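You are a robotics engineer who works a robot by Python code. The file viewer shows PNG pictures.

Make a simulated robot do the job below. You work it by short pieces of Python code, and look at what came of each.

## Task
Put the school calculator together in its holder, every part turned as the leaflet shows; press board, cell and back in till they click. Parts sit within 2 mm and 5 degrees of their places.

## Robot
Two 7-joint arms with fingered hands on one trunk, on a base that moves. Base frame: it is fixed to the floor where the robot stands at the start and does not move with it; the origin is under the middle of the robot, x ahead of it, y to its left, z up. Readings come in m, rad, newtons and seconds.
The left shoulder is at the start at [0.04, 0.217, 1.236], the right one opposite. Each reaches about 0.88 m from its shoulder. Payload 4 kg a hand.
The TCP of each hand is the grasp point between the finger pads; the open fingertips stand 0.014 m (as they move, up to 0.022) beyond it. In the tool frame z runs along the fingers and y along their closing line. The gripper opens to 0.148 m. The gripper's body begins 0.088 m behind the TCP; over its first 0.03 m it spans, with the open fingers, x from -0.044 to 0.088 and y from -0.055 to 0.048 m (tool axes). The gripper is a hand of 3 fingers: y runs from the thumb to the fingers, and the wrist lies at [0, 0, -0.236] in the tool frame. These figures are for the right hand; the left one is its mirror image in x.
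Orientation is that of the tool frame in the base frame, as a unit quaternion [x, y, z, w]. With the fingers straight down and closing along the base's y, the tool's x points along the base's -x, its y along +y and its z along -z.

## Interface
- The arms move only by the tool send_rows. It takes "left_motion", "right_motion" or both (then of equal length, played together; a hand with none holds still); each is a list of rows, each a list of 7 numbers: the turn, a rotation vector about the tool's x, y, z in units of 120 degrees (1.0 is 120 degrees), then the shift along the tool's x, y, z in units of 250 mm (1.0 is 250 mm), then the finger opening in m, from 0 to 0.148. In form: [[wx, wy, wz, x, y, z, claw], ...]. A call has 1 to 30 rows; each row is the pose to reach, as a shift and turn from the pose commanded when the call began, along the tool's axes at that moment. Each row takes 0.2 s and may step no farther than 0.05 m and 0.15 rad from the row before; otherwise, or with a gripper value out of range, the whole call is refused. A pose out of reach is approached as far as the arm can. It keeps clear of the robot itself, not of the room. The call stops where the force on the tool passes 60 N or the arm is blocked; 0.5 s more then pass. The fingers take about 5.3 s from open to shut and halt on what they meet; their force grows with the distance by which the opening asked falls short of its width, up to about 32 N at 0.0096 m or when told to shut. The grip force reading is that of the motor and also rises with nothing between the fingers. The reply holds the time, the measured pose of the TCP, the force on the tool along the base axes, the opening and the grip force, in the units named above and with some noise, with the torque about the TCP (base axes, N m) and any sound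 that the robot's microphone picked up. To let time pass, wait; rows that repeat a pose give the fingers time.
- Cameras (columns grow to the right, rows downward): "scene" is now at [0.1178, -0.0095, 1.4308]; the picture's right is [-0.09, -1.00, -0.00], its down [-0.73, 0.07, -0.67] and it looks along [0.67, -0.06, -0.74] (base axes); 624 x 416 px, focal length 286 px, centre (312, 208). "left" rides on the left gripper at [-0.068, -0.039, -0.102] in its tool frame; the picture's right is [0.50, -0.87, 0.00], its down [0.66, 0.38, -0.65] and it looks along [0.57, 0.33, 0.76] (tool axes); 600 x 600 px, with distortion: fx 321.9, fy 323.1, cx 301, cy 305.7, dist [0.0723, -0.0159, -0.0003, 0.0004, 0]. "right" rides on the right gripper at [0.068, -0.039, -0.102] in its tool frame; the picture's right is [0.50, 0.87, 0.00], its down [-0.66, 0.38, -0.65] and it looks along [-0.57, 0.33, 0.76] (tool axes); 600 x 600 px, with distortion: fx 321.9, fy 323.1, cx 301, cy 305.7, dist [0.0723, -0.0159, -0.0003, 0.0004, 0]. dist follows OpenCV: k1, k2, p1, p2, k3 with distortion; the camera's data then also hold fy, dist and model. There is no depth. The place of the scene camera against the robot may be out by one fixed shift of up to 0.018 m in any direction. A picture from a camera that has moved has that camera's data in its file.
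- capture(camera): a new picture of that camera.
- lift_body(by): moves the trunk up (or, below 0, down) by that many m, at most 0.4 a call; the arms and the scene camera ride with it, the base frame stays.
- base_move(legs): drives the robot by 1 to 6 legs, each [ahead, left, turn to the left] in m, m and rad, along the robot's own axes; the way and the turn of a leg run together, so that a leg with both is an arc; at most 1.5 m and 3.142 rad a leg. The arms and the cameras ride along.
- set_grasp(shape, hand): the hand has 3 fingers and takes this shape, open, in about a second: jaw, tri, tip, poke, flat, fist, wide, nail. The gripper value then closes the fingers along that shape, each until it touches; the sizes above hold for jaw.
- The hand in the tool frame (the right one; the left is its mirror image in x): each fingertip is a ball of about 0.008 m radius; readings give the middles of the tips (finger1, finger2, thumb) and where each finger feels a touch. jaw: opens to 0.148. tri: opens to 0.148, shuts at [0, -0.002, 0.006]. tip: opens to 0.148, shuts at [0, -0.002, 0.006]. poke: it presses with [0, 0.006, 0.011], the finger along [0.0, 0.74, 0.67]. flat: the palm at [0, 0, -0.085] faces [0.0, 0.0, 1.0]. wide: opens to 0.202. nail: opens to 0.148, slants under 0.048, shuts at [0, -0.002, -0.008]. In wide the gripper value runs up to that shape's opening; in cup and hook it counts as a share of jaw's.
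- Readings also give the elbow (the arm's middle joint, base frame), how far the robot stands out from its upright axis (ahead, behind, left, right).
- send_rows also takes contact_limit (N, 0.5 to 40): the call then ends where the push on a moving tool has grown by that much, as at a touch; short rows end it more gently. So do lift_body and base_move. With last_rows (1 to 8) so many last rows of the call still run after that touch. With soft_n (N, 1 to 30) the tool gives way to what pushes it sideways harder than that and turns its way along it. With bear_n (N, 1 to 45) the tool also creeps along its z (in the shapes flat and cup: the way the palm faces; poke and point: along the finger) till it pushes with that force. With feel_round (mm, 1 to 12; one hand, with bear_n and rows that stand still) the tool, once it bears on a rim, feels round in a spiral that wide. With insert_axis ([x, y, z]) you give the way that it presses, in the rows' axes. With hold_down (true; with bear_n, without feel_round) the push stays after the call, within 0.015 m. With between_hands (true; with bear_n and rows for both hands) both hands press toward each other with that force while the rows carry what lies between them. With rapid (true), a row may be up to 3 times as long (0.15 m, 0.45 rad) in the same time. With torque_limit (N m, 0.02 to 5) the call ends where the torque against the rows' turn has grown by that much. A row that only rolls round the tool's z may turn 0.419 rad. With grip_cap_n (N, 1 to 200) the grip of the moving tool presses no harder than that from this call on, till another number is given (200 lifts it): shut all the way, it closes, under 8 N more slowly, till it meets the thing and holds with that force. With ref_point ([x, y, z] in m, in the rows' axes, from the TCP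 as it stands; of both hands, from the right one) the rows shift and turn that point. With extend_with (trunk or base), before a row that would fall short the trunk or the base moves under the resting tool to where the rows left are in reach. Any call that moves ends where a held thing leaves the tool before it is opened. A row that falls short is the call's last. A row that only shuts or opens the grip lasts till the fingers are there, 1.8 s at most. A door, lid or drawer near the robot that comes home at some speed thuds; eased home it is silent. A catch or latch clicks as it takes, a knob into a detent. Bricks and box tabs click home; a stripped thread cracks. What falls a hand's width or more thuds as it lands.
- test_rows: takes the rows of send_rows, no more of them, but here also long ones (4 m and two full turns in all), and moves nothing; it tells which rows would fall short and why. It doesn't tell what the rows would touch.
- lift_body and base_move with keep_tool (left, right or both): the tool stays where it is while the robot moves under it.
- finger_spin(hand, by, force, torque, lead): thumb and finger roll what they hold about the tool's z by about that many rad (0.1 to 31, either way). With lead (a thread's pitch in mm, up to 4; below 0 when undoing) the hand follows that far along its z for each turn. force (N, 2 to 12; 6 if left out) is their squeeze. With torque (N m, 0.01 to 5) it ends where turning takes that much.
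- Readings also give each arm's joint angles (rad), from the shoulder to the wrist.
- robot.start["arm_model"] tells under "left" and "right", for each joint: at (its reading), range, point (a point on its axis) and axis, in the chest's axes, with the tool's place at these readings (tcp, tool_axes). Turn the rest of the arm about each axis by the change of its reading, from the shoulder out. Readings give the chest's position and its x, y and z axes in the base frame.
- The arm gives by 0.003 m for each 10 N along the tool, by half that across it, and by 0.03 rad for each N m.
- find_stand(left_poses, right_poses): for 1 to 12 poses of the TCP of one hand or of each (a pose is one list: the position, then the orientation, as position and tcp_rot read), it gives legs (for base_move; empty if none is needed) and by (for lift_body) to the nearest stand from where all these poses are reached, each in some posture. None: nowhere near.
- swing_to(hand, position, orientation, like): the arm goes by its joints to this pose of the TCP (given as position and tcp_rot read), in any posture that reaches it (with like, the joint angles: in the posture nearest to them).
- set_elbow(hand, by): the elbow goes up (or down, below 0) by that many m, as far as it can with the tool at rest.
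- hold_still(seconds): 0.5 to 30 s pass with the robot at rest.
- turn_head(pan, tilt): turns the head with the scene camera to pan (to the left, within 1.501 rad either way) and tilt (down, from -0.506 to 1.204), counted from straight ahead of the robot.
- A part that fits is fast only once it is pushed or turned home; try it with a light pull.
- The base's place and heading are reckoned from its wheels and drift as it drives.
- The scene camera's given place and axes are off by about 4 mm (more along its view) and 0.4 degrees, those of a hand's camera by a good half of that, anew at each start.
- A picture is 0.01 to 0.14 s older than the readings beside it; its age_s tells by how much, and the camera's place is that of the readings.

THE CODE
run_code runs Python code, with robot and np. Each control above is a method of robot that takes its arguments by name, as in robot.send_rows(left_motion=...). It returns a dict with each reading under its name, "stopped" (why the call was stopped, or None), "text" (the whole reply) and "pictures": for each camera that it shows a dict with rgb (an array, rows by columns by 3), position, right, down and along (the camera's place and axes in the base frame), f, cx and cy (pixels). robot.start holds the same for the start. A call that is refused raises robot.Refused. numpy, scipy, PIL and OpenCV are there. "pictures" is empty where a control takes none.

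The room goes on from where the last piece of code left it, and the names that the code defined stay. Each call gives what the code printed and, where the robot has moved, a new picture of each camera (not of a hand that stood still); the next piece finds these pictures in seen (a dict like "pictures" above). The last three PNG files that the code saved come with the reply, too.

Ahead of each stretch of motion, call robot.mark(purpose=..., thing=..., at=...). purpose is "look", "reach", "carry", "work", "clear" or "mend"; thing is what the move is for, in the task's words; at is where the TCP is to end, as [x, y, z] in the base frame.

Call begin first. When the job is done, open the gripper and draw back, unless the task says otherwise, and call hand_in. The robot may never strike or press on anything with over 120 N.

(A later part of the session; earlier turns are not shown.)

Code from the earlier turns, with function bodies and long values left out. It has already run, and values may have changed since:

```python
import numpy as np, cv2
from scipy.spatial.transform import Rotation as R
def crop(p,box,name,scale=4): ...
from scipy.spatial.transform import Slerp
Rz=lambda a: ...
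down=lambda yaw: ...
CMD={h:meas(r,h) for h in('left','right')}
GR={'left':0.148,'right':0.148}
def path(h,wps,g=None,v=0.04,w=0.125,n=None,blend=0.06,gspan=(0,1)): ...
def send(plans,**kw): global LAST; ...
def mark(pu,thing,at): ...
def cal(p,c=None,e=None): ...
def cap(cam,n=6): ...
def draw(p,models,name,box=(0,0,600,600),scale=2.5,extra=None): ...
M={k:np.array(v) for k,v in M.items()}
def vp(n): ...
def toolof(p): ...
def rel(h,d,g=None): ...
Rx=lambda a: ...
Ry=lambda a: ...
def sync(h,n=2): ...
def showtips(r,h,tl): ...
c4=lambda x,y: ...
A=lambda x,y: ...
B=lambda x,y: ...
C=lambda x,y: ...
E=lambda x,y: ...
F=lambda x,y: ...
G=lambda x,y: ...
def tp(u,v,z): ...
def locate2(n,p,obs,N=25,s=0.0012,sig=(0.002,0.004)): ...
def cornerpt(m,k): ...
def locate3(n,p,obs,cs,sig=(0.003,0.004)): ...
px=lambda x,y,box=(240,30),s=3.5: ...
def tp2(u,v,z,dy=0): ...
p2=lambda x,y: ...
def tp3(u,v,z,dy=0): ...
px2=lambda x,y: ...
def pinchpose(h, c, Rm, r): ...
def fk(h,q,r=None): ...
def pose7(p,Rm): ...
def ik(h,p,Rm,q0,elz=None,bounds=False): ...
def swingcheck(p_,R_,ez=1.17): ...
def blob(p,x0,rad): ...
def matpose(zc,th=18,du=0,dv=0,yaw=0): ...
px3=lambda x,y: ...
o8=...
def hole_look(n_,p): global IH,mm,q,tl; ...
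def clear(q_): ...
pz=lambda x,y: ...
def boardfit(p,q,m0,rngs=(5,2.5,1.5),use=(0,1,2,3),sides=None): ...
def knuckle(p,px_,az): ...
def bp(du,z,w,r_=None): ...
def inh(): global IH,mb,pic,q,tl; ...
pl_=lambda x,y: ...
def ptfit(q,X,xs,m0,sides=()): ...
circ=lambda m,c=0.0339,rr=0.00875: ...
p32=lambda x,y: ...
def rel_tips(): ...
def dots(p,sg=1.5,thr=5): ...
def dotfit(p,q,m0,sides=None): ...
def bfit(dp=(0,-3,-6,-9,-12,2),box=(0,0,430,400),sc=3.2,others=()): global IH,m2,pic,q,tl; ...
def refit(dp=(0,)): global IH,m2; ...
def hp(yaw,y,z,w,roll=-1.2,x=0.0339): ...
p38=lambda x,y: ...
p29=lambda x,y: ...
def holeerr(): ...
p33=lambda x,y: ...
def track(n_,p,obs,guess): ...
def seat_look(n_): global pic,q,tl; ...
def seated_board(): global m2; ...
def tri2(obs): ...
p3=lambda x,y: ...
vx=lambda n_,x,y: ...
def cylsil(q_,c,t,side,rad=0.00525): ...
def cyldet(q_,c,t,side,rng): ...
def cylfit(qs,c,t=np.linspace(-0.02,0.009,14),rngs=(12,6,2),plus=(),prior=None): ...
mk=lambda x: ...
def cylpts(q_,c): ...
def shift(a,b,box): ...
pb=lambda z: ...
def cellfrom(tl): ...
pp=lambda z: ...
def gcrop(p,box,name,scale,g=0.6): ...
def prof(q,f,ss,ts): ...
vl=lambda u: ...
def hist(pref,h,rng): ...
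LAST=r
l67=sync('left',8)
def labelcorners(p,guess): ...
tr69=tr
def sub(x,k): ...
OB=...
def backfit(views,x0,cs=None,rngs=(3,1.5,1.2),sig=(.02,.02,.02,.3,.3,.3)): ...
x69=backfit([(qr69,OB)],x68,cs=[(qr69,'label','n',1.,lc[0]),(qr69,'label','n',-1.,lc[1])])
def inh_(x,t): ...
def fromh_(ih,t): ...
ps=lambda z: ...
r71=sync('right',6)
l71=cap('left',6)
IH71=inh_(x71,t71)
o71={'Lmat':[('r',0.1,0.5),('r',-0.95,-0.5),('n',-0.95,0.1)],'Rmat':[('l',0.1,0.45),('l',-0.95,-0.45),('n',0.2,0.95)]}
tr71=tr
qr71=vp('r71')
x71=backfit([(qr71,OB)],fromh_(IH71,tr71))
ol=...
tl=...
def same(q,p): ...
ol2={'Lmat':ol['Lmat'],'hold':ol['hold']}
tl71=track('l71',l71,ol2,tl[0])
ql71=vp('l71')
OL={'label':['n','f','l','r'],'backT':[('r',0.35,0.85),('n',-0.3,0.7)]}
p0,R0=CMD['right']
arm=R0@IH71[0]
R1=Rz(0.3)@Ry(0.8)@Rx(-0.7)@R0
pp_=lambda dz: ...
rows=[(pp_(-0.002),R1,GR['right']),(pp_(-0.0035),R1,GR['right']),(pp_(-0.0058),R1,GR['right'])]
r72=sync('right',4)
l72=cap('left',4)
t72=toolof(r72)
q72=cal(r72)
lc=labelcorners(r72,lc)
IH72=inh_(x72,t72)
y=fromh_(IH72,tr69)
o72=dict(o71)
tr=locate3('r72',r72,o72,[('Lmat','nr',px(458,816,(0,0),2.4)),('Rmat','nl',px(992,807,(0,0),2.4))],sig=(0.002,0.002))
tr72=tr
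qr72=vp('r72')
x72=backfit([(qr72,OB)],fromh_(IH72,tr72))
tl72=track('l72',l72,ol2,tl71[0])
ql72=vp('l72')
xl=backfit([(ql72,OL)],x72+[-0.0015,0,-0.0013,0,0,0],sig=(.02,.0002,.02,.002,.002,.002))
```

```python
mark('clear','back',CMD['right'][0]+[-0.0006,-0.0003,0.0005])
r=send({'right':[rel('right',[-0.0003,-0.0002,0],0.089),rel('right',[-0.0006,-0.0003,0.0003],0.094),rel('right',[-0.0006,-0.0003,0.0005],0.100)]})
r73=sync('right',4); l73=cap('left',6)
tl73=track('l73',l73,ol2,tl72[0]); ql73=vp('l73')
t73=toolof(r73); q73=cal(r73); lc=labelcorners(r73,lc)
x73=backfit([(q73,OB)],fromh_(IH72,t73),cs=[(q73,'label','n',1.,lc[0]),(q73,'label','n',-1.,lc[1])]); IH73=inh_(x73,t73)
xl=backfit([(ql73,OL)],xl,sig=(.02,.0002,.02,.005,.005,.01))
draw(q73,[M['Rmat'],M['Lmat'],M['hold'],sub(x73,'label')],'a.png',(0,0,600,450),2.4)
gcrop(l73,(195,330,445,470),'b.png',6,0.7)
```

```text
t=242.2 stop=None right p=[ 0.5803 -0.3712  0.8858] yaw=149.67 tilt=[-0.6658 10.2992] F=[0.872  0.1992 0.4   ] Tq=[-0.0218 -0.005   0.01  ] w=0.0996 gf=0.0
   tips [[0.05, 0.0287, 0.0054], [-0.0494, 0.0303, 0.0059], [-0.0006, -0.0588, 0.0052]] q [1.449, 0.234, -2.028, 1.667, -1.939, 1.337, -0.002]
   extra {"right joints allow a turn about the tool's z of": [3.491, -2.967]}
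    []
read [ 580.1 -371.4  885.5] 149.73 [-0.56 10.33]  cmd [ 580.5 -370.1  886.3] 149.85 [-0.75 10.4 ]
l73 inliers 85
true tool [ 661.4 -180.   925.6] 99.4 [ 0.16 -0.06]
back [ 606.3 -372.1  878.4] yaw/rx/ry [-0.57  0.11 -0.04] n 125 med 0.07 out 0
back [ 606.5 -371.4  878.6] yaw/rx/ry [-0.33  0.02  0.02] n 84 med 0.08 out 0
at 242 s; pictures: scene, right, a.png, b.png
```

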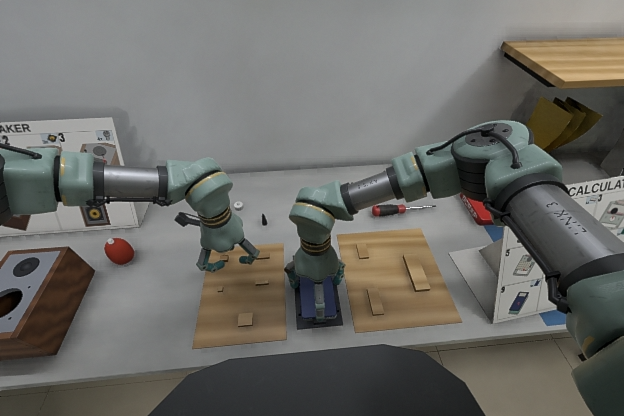

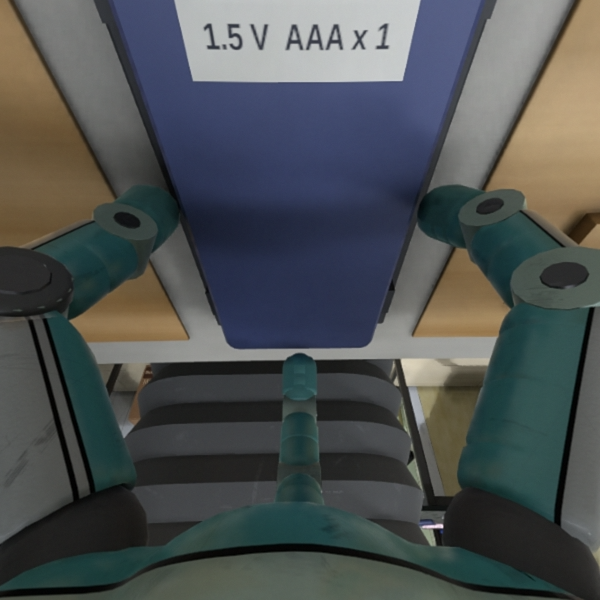

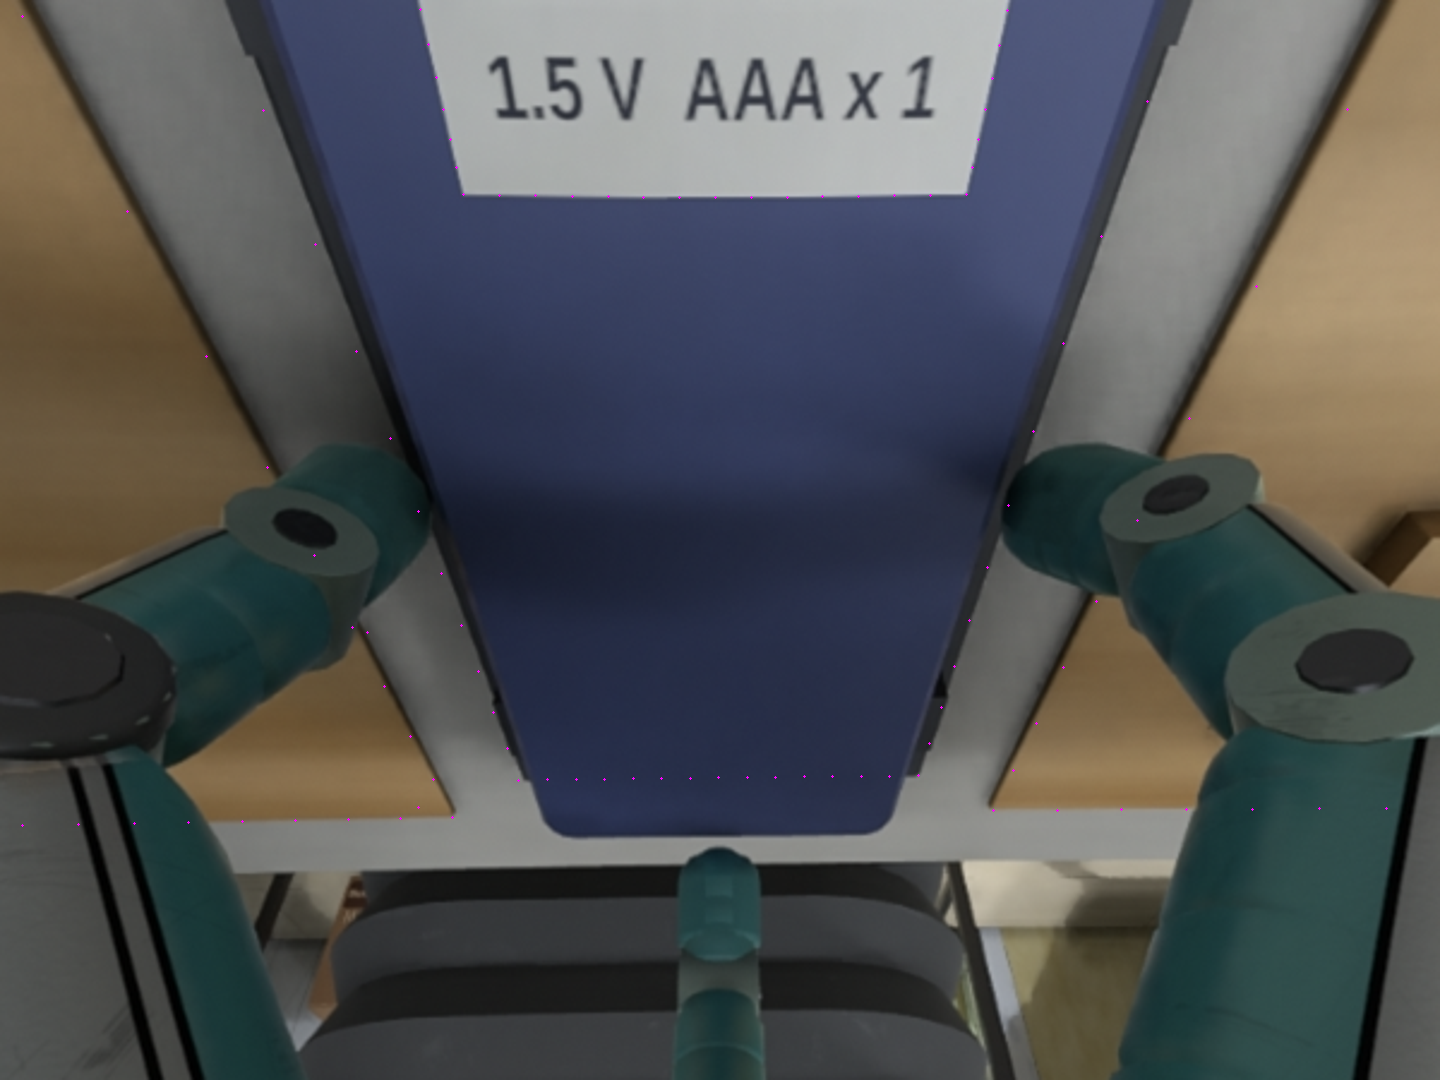

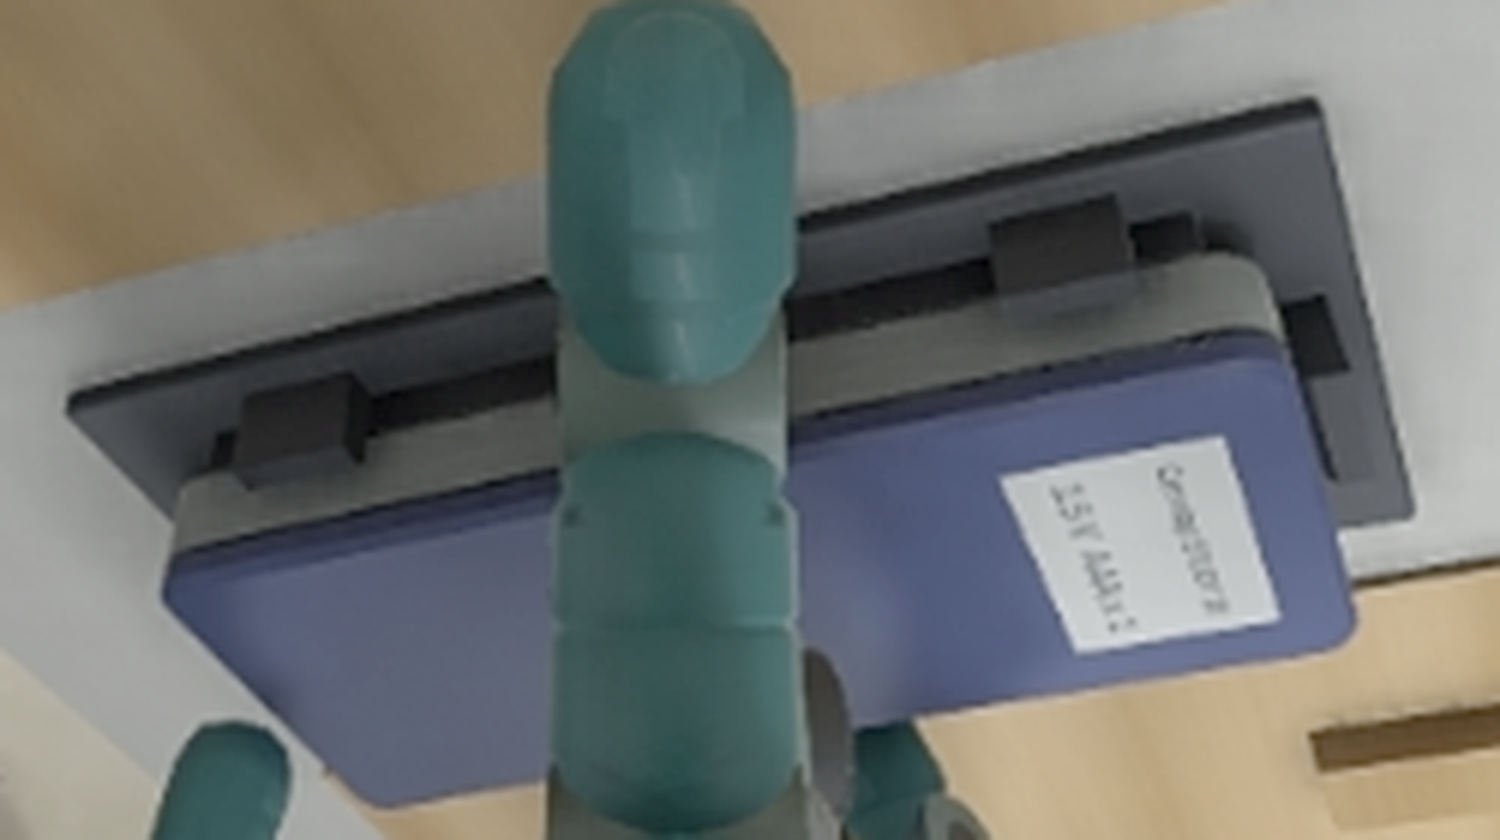

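```python
p0,R0=CMD['right']; Rf=down(150)
pe=np.array([0.607,-0.3712,0.886])
mark('reach','back',pe)
sl=Slerp([0,1],R.from_matrix([R0,Rf]))
zz=[0.892,0.898,0.901,0.902,0.902,0.902,0.901,0.899,0.896,0.893,0.889,0.886]
ff=[0.02,0.08,0.18,0.32,0.48,0.63,0.76,0.87,0.94,0.98,1,1]
rr_=[0.15,0.4,0.65,0.85,1,1,1,1,1,1,1,1]
gg=[0.100,0.096,0.0905,0.085,0.0795,0.074,0.0685,0.063,0.0575,0.052,0.0465,0.041]
rows=[(np.r_[p0[:2]+(pe-p0)[:2]*f_,z],sl(a).as_matrix(),g_) for f_,z,a,g_ in zip(ff,zz,rr_,gg)]
r=send({'right':rows})
r74=sync('right',4); l74=cap('left',6)
tl74=track('l74',l74,ol2,tl73[0]); ql74=vp('l74')
xl=backfit([(ql74,OL)],xl,sig=(.02,.0002,.02,.005,.005,.01))
showtips(r,'right',toolof(r74))
draw(cal(r74),[M['Rmat'],M['Lmat'],M['hold'],sub(xl,'label'),sub(xl,'back')],'a.png',(0,0,600,450),2.4)
gcrop(l74,(195,330,445,470),'b.png',6,0.7)
```

```text
t=245.2 stop=None right p=[ 0.6056 -0.3713  0.8855] yaw=149.98 tilt=[0.1916 0.17  ] F=[-0.5829  0.142   0.3   ] Tq=[-0.0389  0.0095  0.01  ] w=0.0411 gf=0.1
   tips [[0.0228, 0.0121, -0.0086], [-0.023, 0.013, -0.0086], [0.0005, -0.0296, -0.008]] q [1.487, 0.237, -2.075, 1.742, -2.112, 1.26, 0.175]
   extra {"right joints allow a turn about the tool's z of": [3.316, -3.316]}
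    []
read [ 605.8 -372.9  884.8] 149.98 [0.09 0.14]  cmd [ 607.  -371.2  886. ] 150.0 [-0.  0.]
l74 inliers 86
true tool [ 661.3 -180.   925.6] 99.41 [ 0.16 -0.05]
back [ 606.5 -371.4  878.7] yaw/rx/ry [-0.36  0.01  0.04] n 84 med 0.07 out 0
[ 619.4597 -394.7984  893.3266] None
[ 579.3549 -372.6618  893.4604] None
[ 621.015  -347.5349  892.7967] None
at 245 s; pictures: scene, right, a.png, b.png
```

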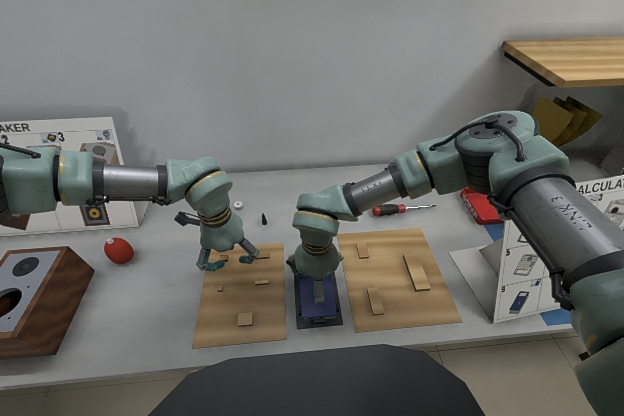

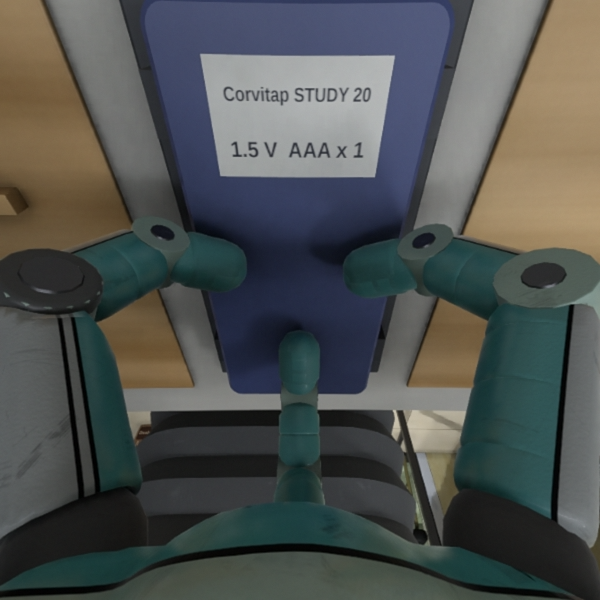

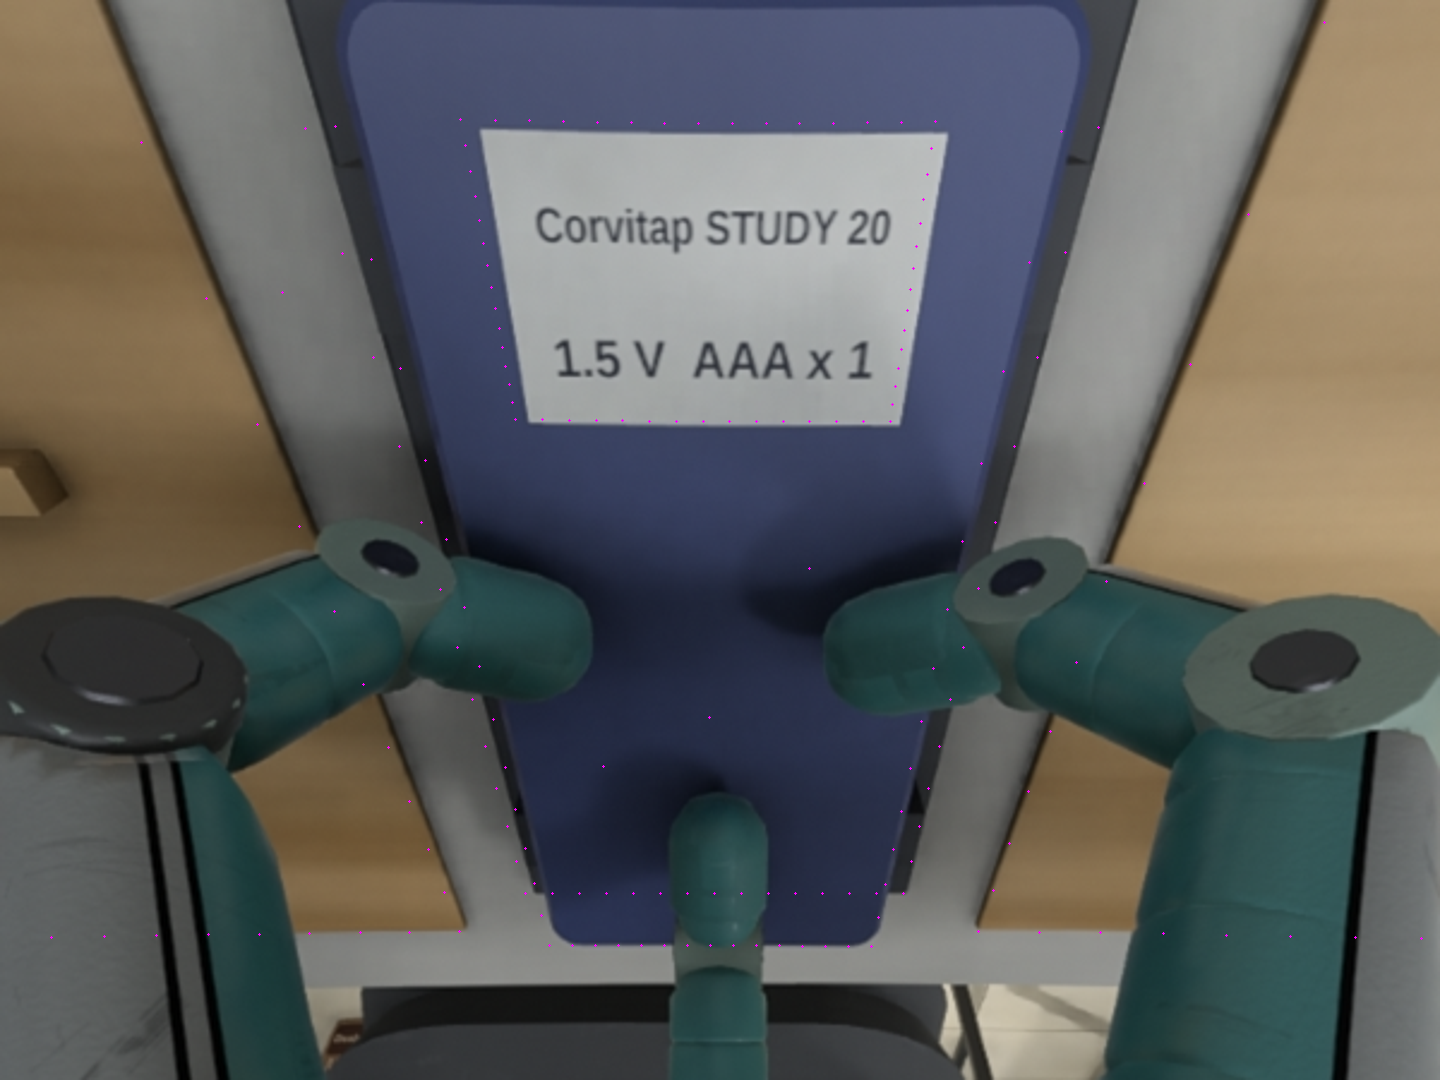

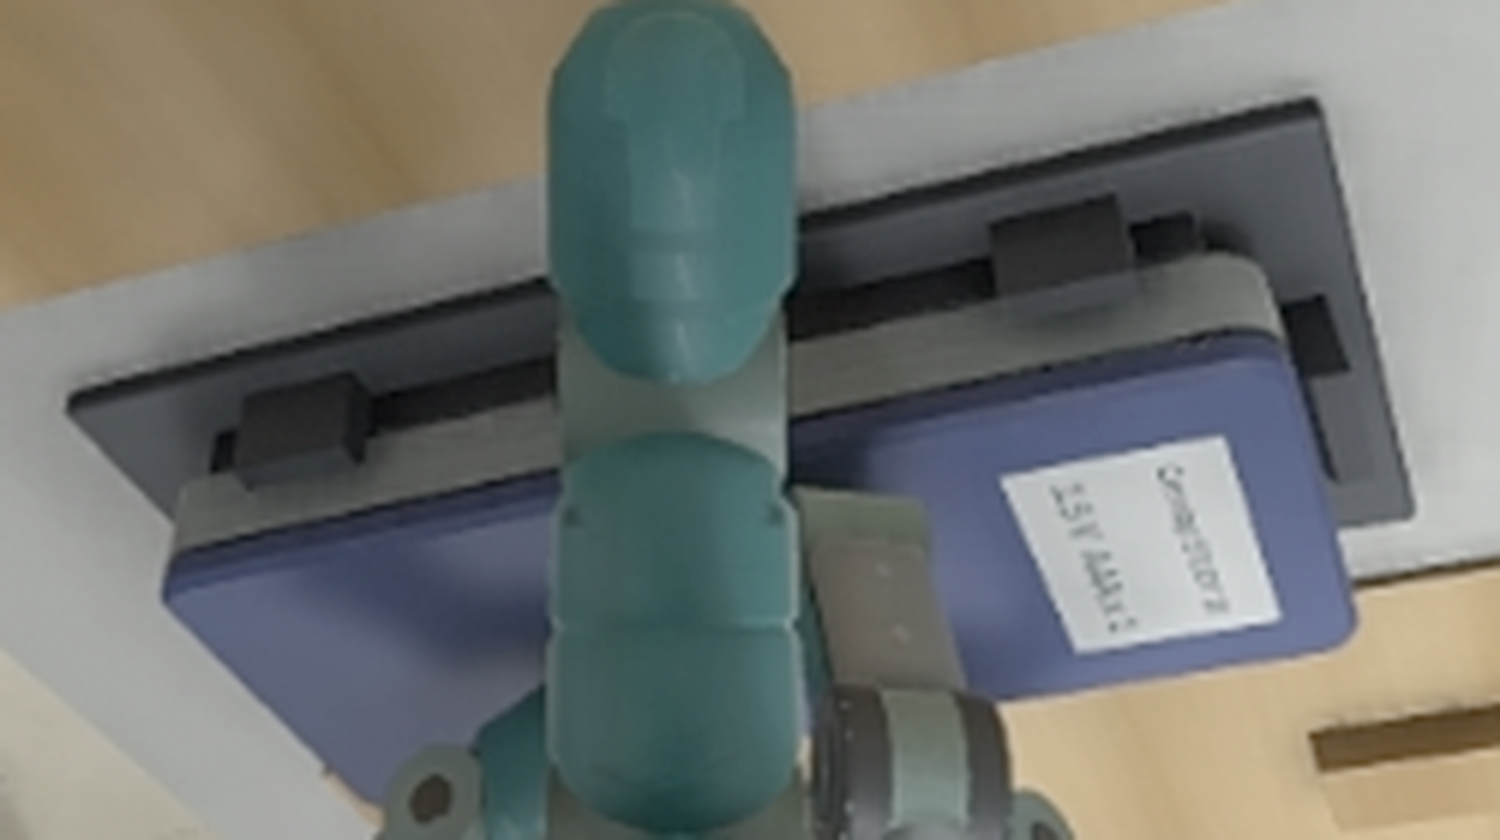

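```python
mark('work','back',CMD['right'][0]+[0.0005,0,-0.0125])
r=send({'right':[rel('right',[0.0005,0,-z/1000]) for z in (3,5.5,7.5,9.5,11,12.5)]},contact_limit=20)
r75=sync('right',4); l75=cap('left',6)
tl75=track('l75',l75,ol2,tl74[0]); ql75=vp('l75')
xl75=backfit([(ql75,OL)],xl,sig=(.02,.0002,.02,.005,.005,.01))
showtips(r,'right',toolof(r75))
gcrop(l75,(195,330,445,470),'b.png',6,0.7)
```

```text
t=247.0 stop=None right p=[ 0.6066 -0.371   0.8774] yaw=149.98 tilt=[0.149  0.0637] F=[-1.1062 -1.5831 12.    ] Tq=[-0.0365  0.0192  0.02  ] w=0.0418 gf=0.0
   tips [[0.0241, 0.014, -0.0087], [-0.0245, 0.0143, -0.009], [0.0, -0.028, -0.0088]] q [1.471, 0.234, -2.079, 1.721, -2.117, 1.251, 0.169]
   extra {'right_touch': [[0.0204, 0.0115, -0.0007], [-0.021, 0.0125, -0.0001], [-0.0001, -0.028, -0.0007]], "right joints allow a turn about the tool's z of": [3.316, -3.316], 'heard': 'snap'}
    []
read [ 606.4 -371.4  878.2] 149.85 [0.09 0.09]  cmd [ 607.5 -371.2  873.5] 150.0 [-0.  0.]
l75 inliers 86
true tool [ 660.7 -180.1  925.8] 99.4 [ 0.17 -0.09]
back [ 606.6 -371.4  877.5] yaw/rx/ry [-0.39  0.02  0.03] n 84 med 0.06 out 0
[ 620.1836 -395.6384  886.8699] [-1.9565  4.0323 -7.9908]
[ 578.0104 -371.4847  887.275 ] [ 3.916  -0.1884 -8.9067]
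[ 620.4434 -347.2161  887.0421] [-0.0997  0.0624 -8.0998]
at 247 s; pictures: scene, right, b.png
```

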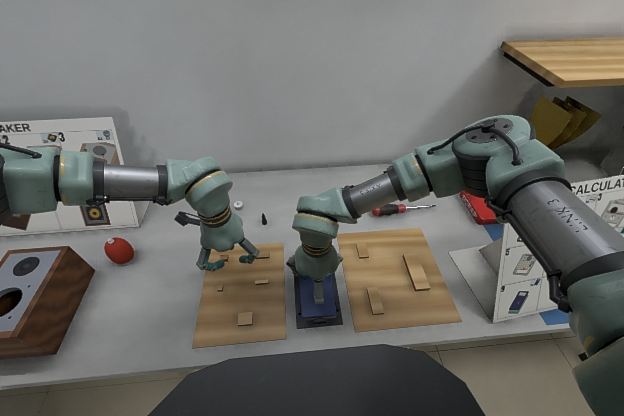

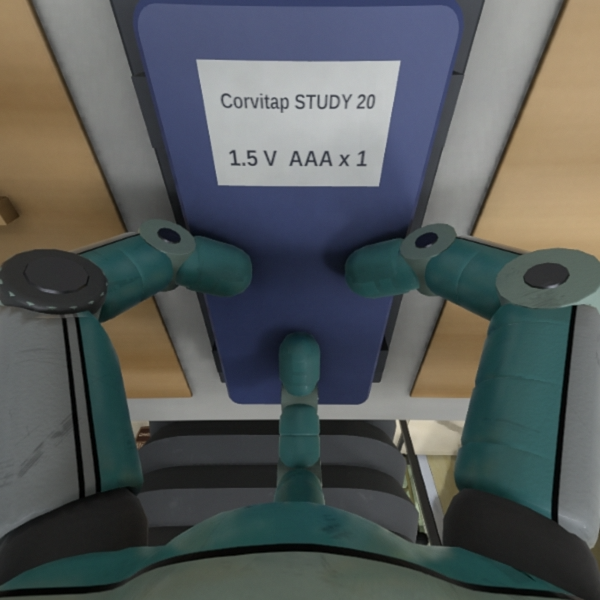

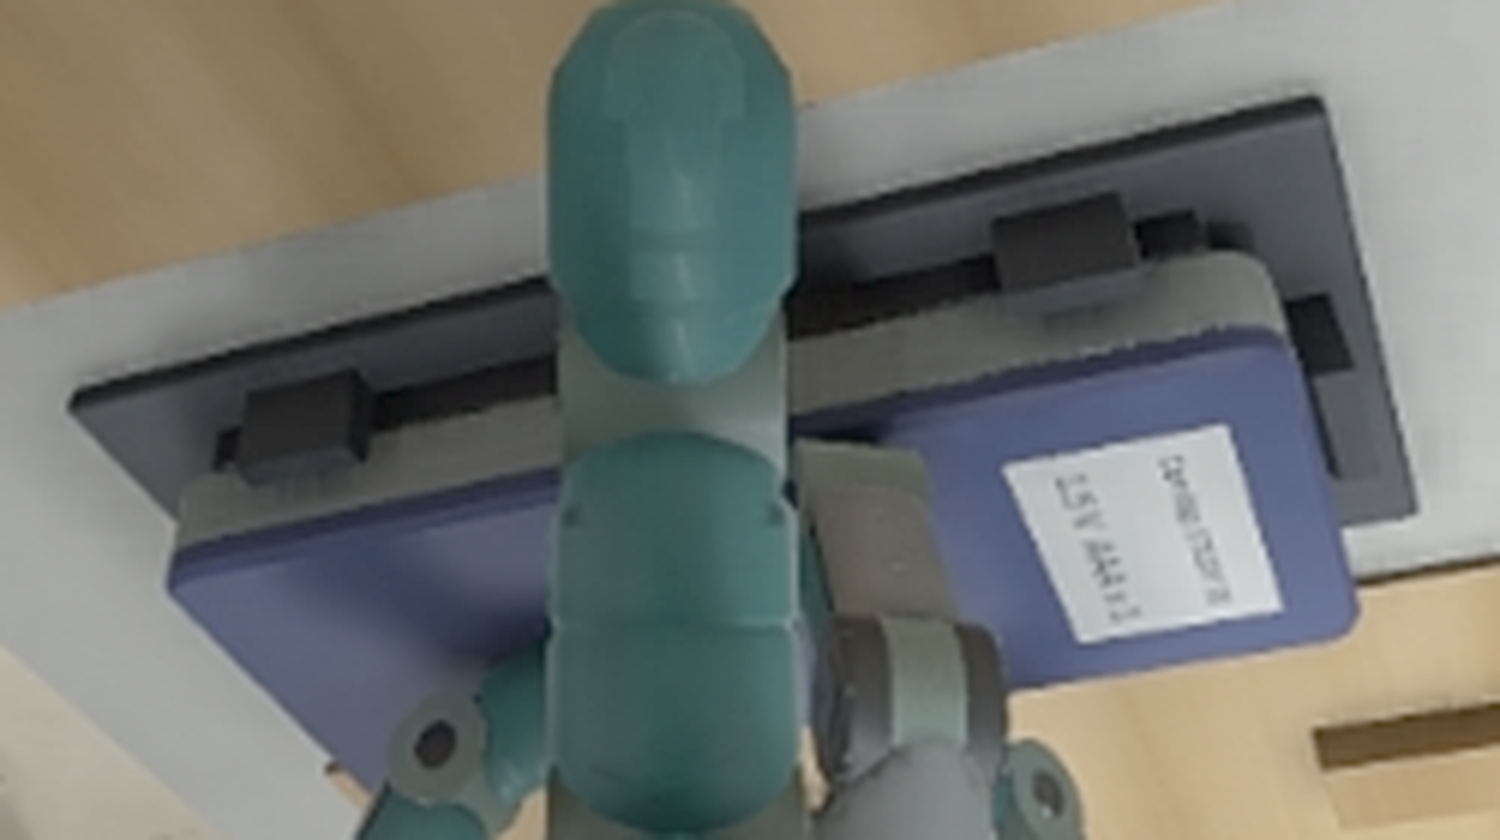

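```python
p0=CMD['right'][0]; tg=np.array([0.565,-0.45,0.985])
mark('clear','back',tg)
rows=path('right',[(p0+[0,0,0.035],Rf),(tg,Rf)],g=0.085,n=10,gspan=(0.25,1))
r=send({'right':rows})
print(clear(np.array(r['right_joint angles'])))
r76=sync('right',6); l76=cap('left',8)
tl76=track('l76',l76,ol2,tl74[0]); ql76=vp('l76')
xl76=backfit([(ql76,OL)],xl75,sig=(.02,.0002,.02,.005,.005,.01))
gcrop(l76,(195,330,445,470),'b.png',6,0.7)
gcrop(r76,(0,0,320,320),'a.png',4,0.7)
```

```text
t=249.5 stop=None right p=[ 0.5658 -0.4514  0.9847] yaw=149.98 tilt=[0.298  0.1274] F=[-0.218  -0.0498 -0.6   ] Tq=[-0.0026  0.0315  0.    ] w=0.085 gf=0.1
   tips [[0.0423, 0.0248, 0.0059], [-0.0441, 0.0247, 0.0054], [0.0002, -0.0504, 0.0067]] q [1.71, 0.501, -2.054, 2.135, -2.08, 1.36, 0.199]
   extra {"right joints allow a turn about the tool's z of": [3.491, -3.316]}
    []
(array([ 0.545, -0.704,  1.338]), 0.215, 0.196)
read [ 566.3 -450.9  983.6] 149.77 [0.18 0.11]  cmd [ 565. -450.  985.] 150.0 [0. 0.]
l76 inliers 86
true tool [ 661.2 -180.4  925.7] 99.42 [ 0.19 -0.05]
back [ 606.6 -371.4  877.5] yaw/rx/ry [-0.4   0.    0.05] n 84 med 0.07 out 0
at 249 s; pictures: scene, right, b.png, a.png
```

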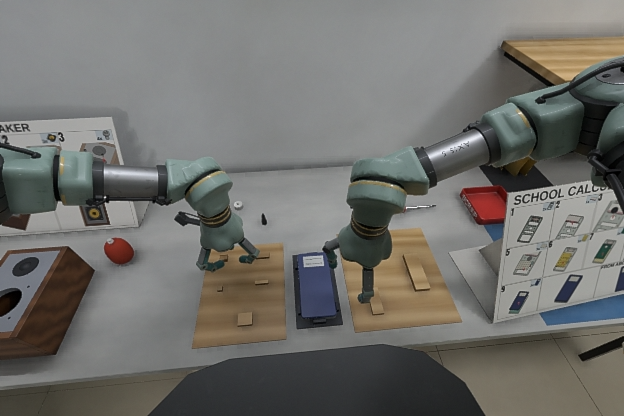

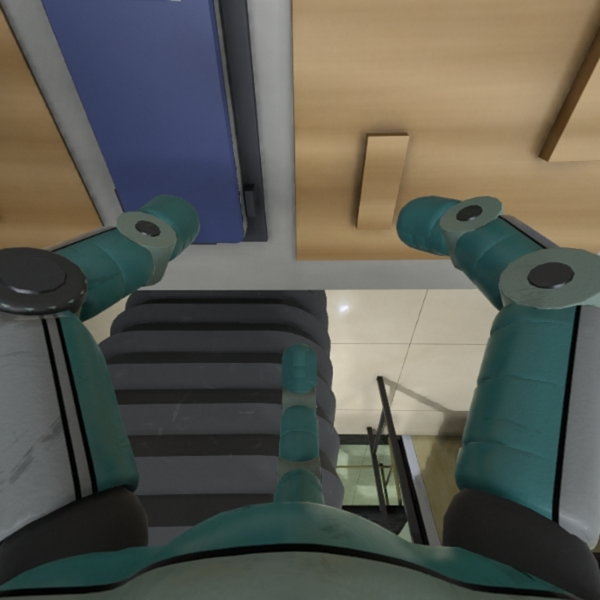

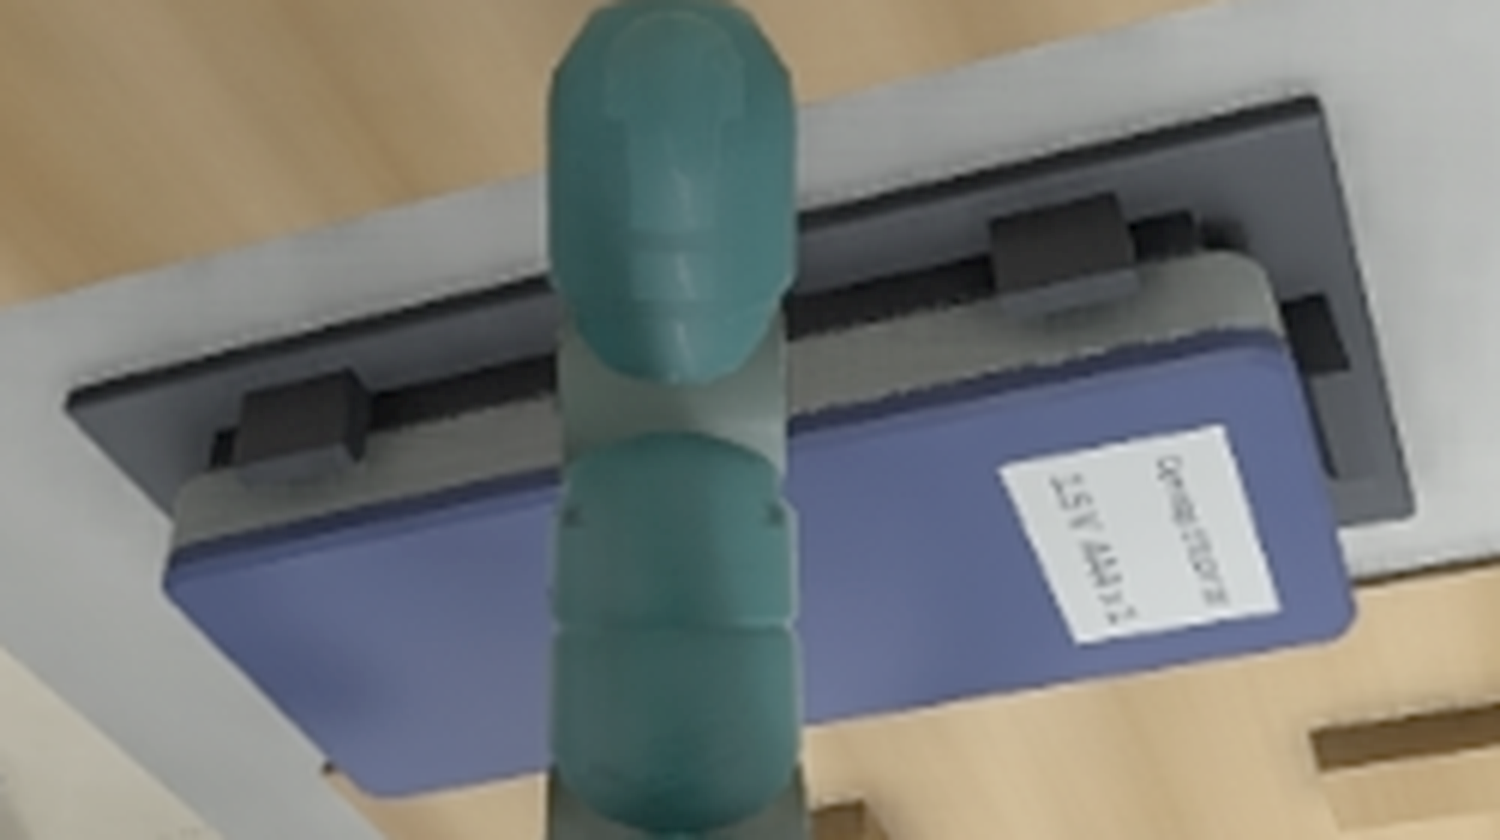

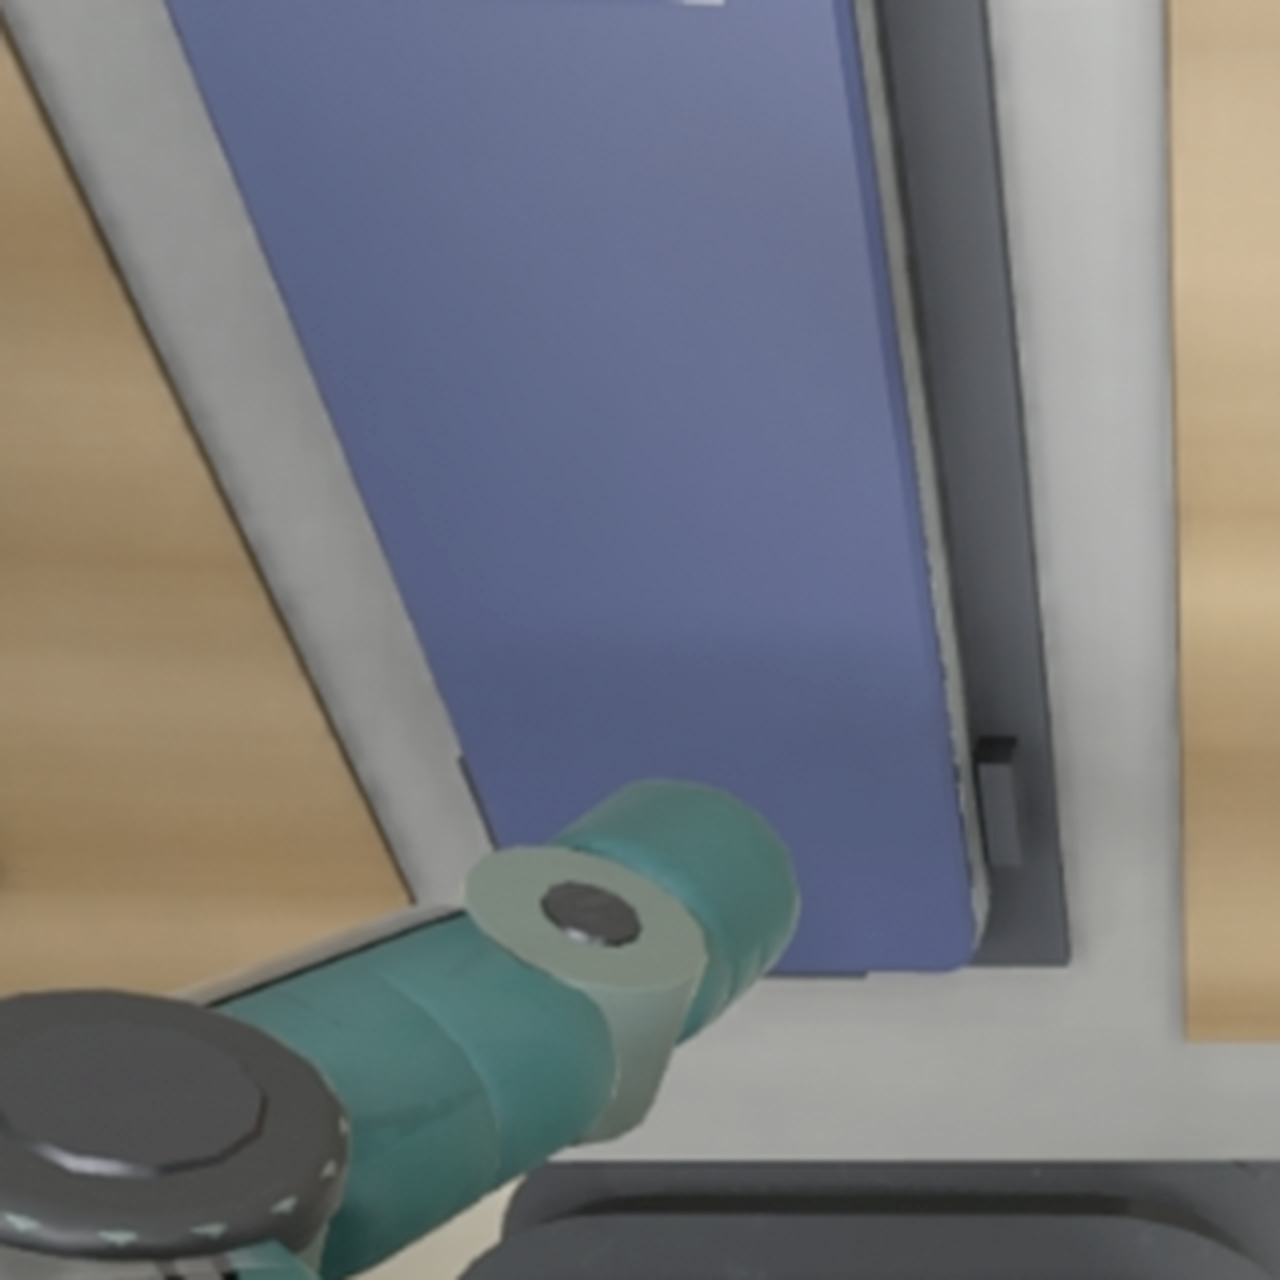

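```python
tg=np.array([0.60,-0.16,0.985])
mark('clear','calculator',tg)
r=send({'left':path('left',[(tg,down(100))],g=0.075,n=7)})
s77=cap('scene',6); crop(s77,(0,0,624,416),'a.png',2.2)
ss=[k for k,v in globals().items() if isinstance(v,dict) and 'rgb' in v and v['rgb'].shape[0]==416]; print(ss)
crop(robot.start['pictures']['scene'],(0,0,624,416),'b.png',2.2)
```

```text
t=252.0 stop=None left p=[ 0.6009 -0.1603  0.9861] yaw=99.47 tilt=[-0.006  -0.1619] F=[0.6042 0.3674 0.3   ] Tq=[0.0071 0.0291 0.    ] w=0.0748 gf=0.0
   tips [[-0.0406, 0.0228, 0.0059], [0.0385, 0.0229, 0.0048], [0.0004, -0.0458, 0.0053]] q [1.669, 0.679, -1.988, 2.053, -2.094, 1.449, 1.127]
   extra {"left joints allow a turn about the tool's z of": [4.189, -2.443]}
    []
['s1', 's0', 's2', 's3', 's4', 's56', 's66', 's77']
at 252 s; pictures: scene, left, a.png, b.png
```

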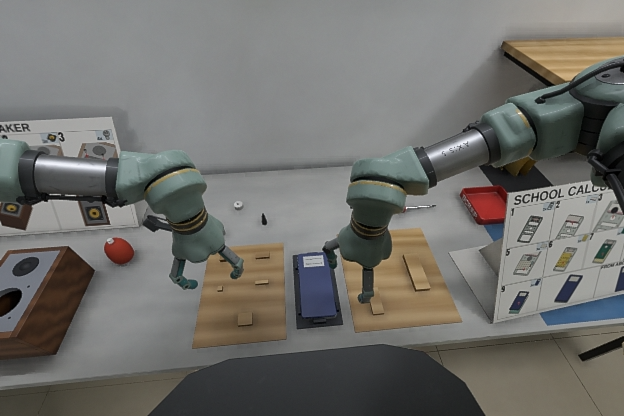

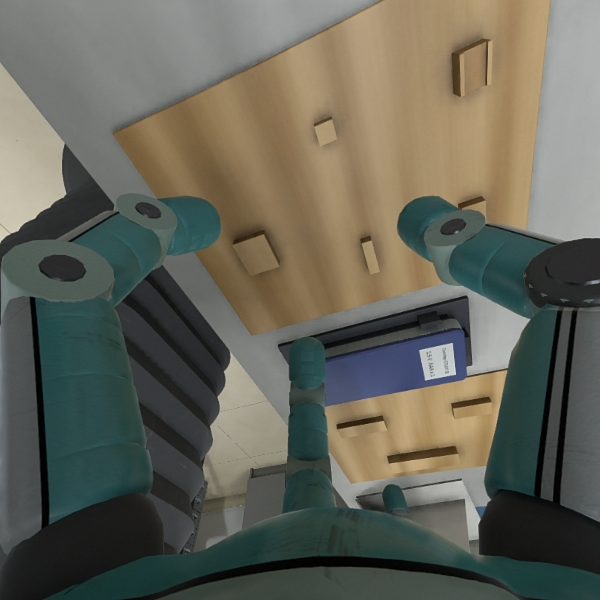

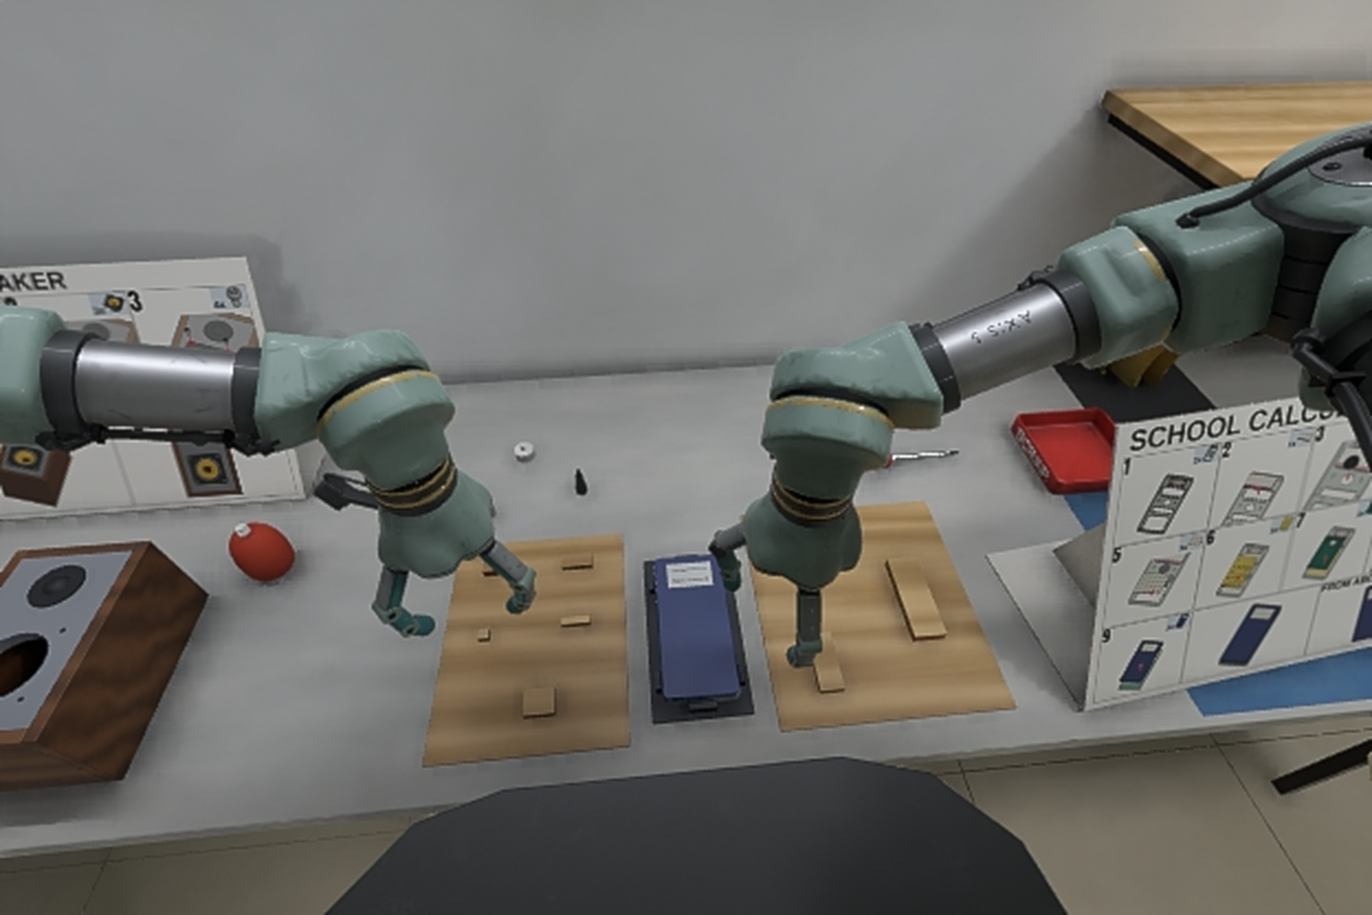

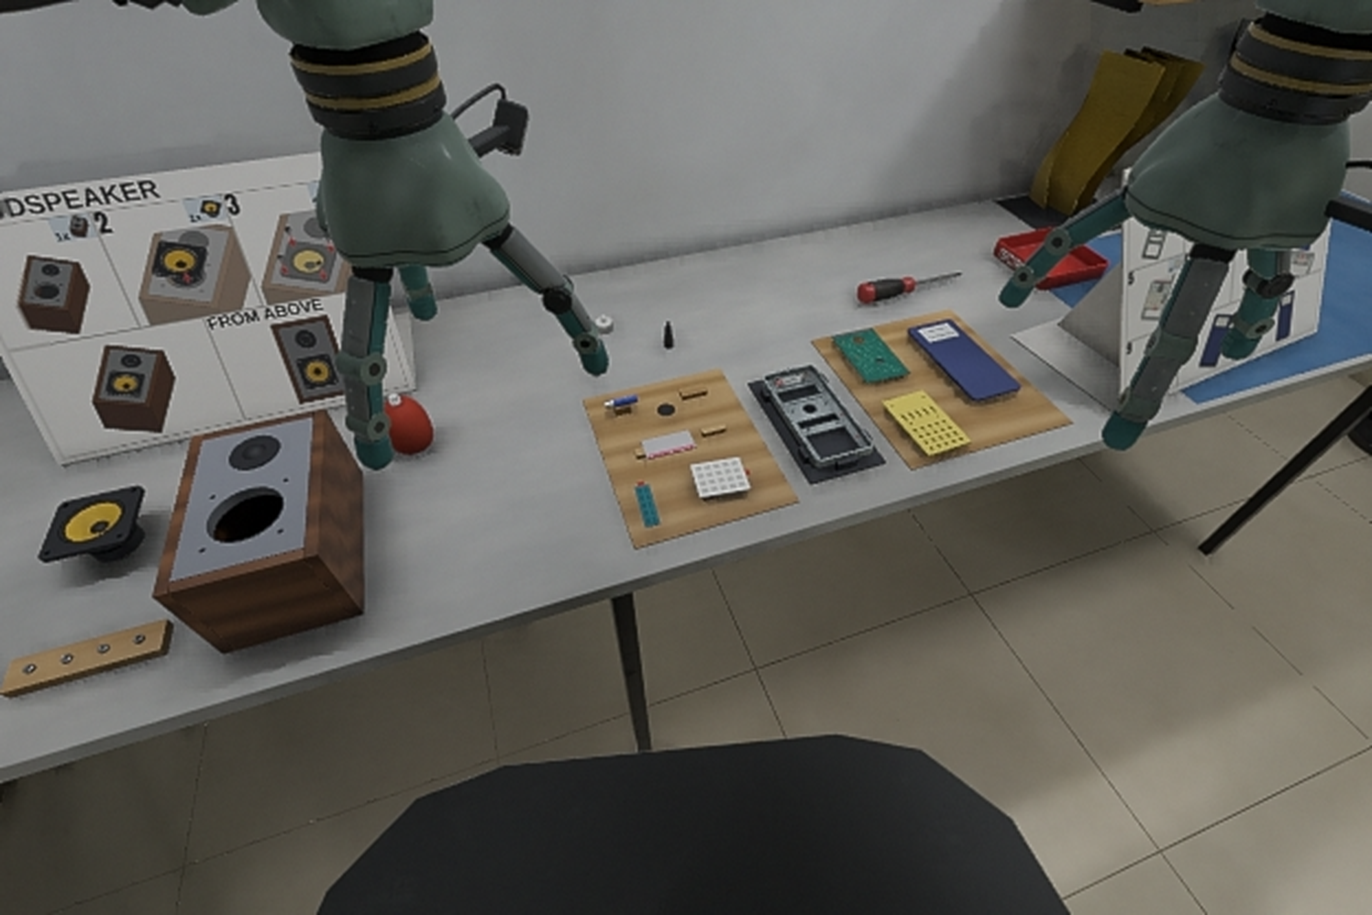

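Request:
hand_in()

```text
Handed in.
```

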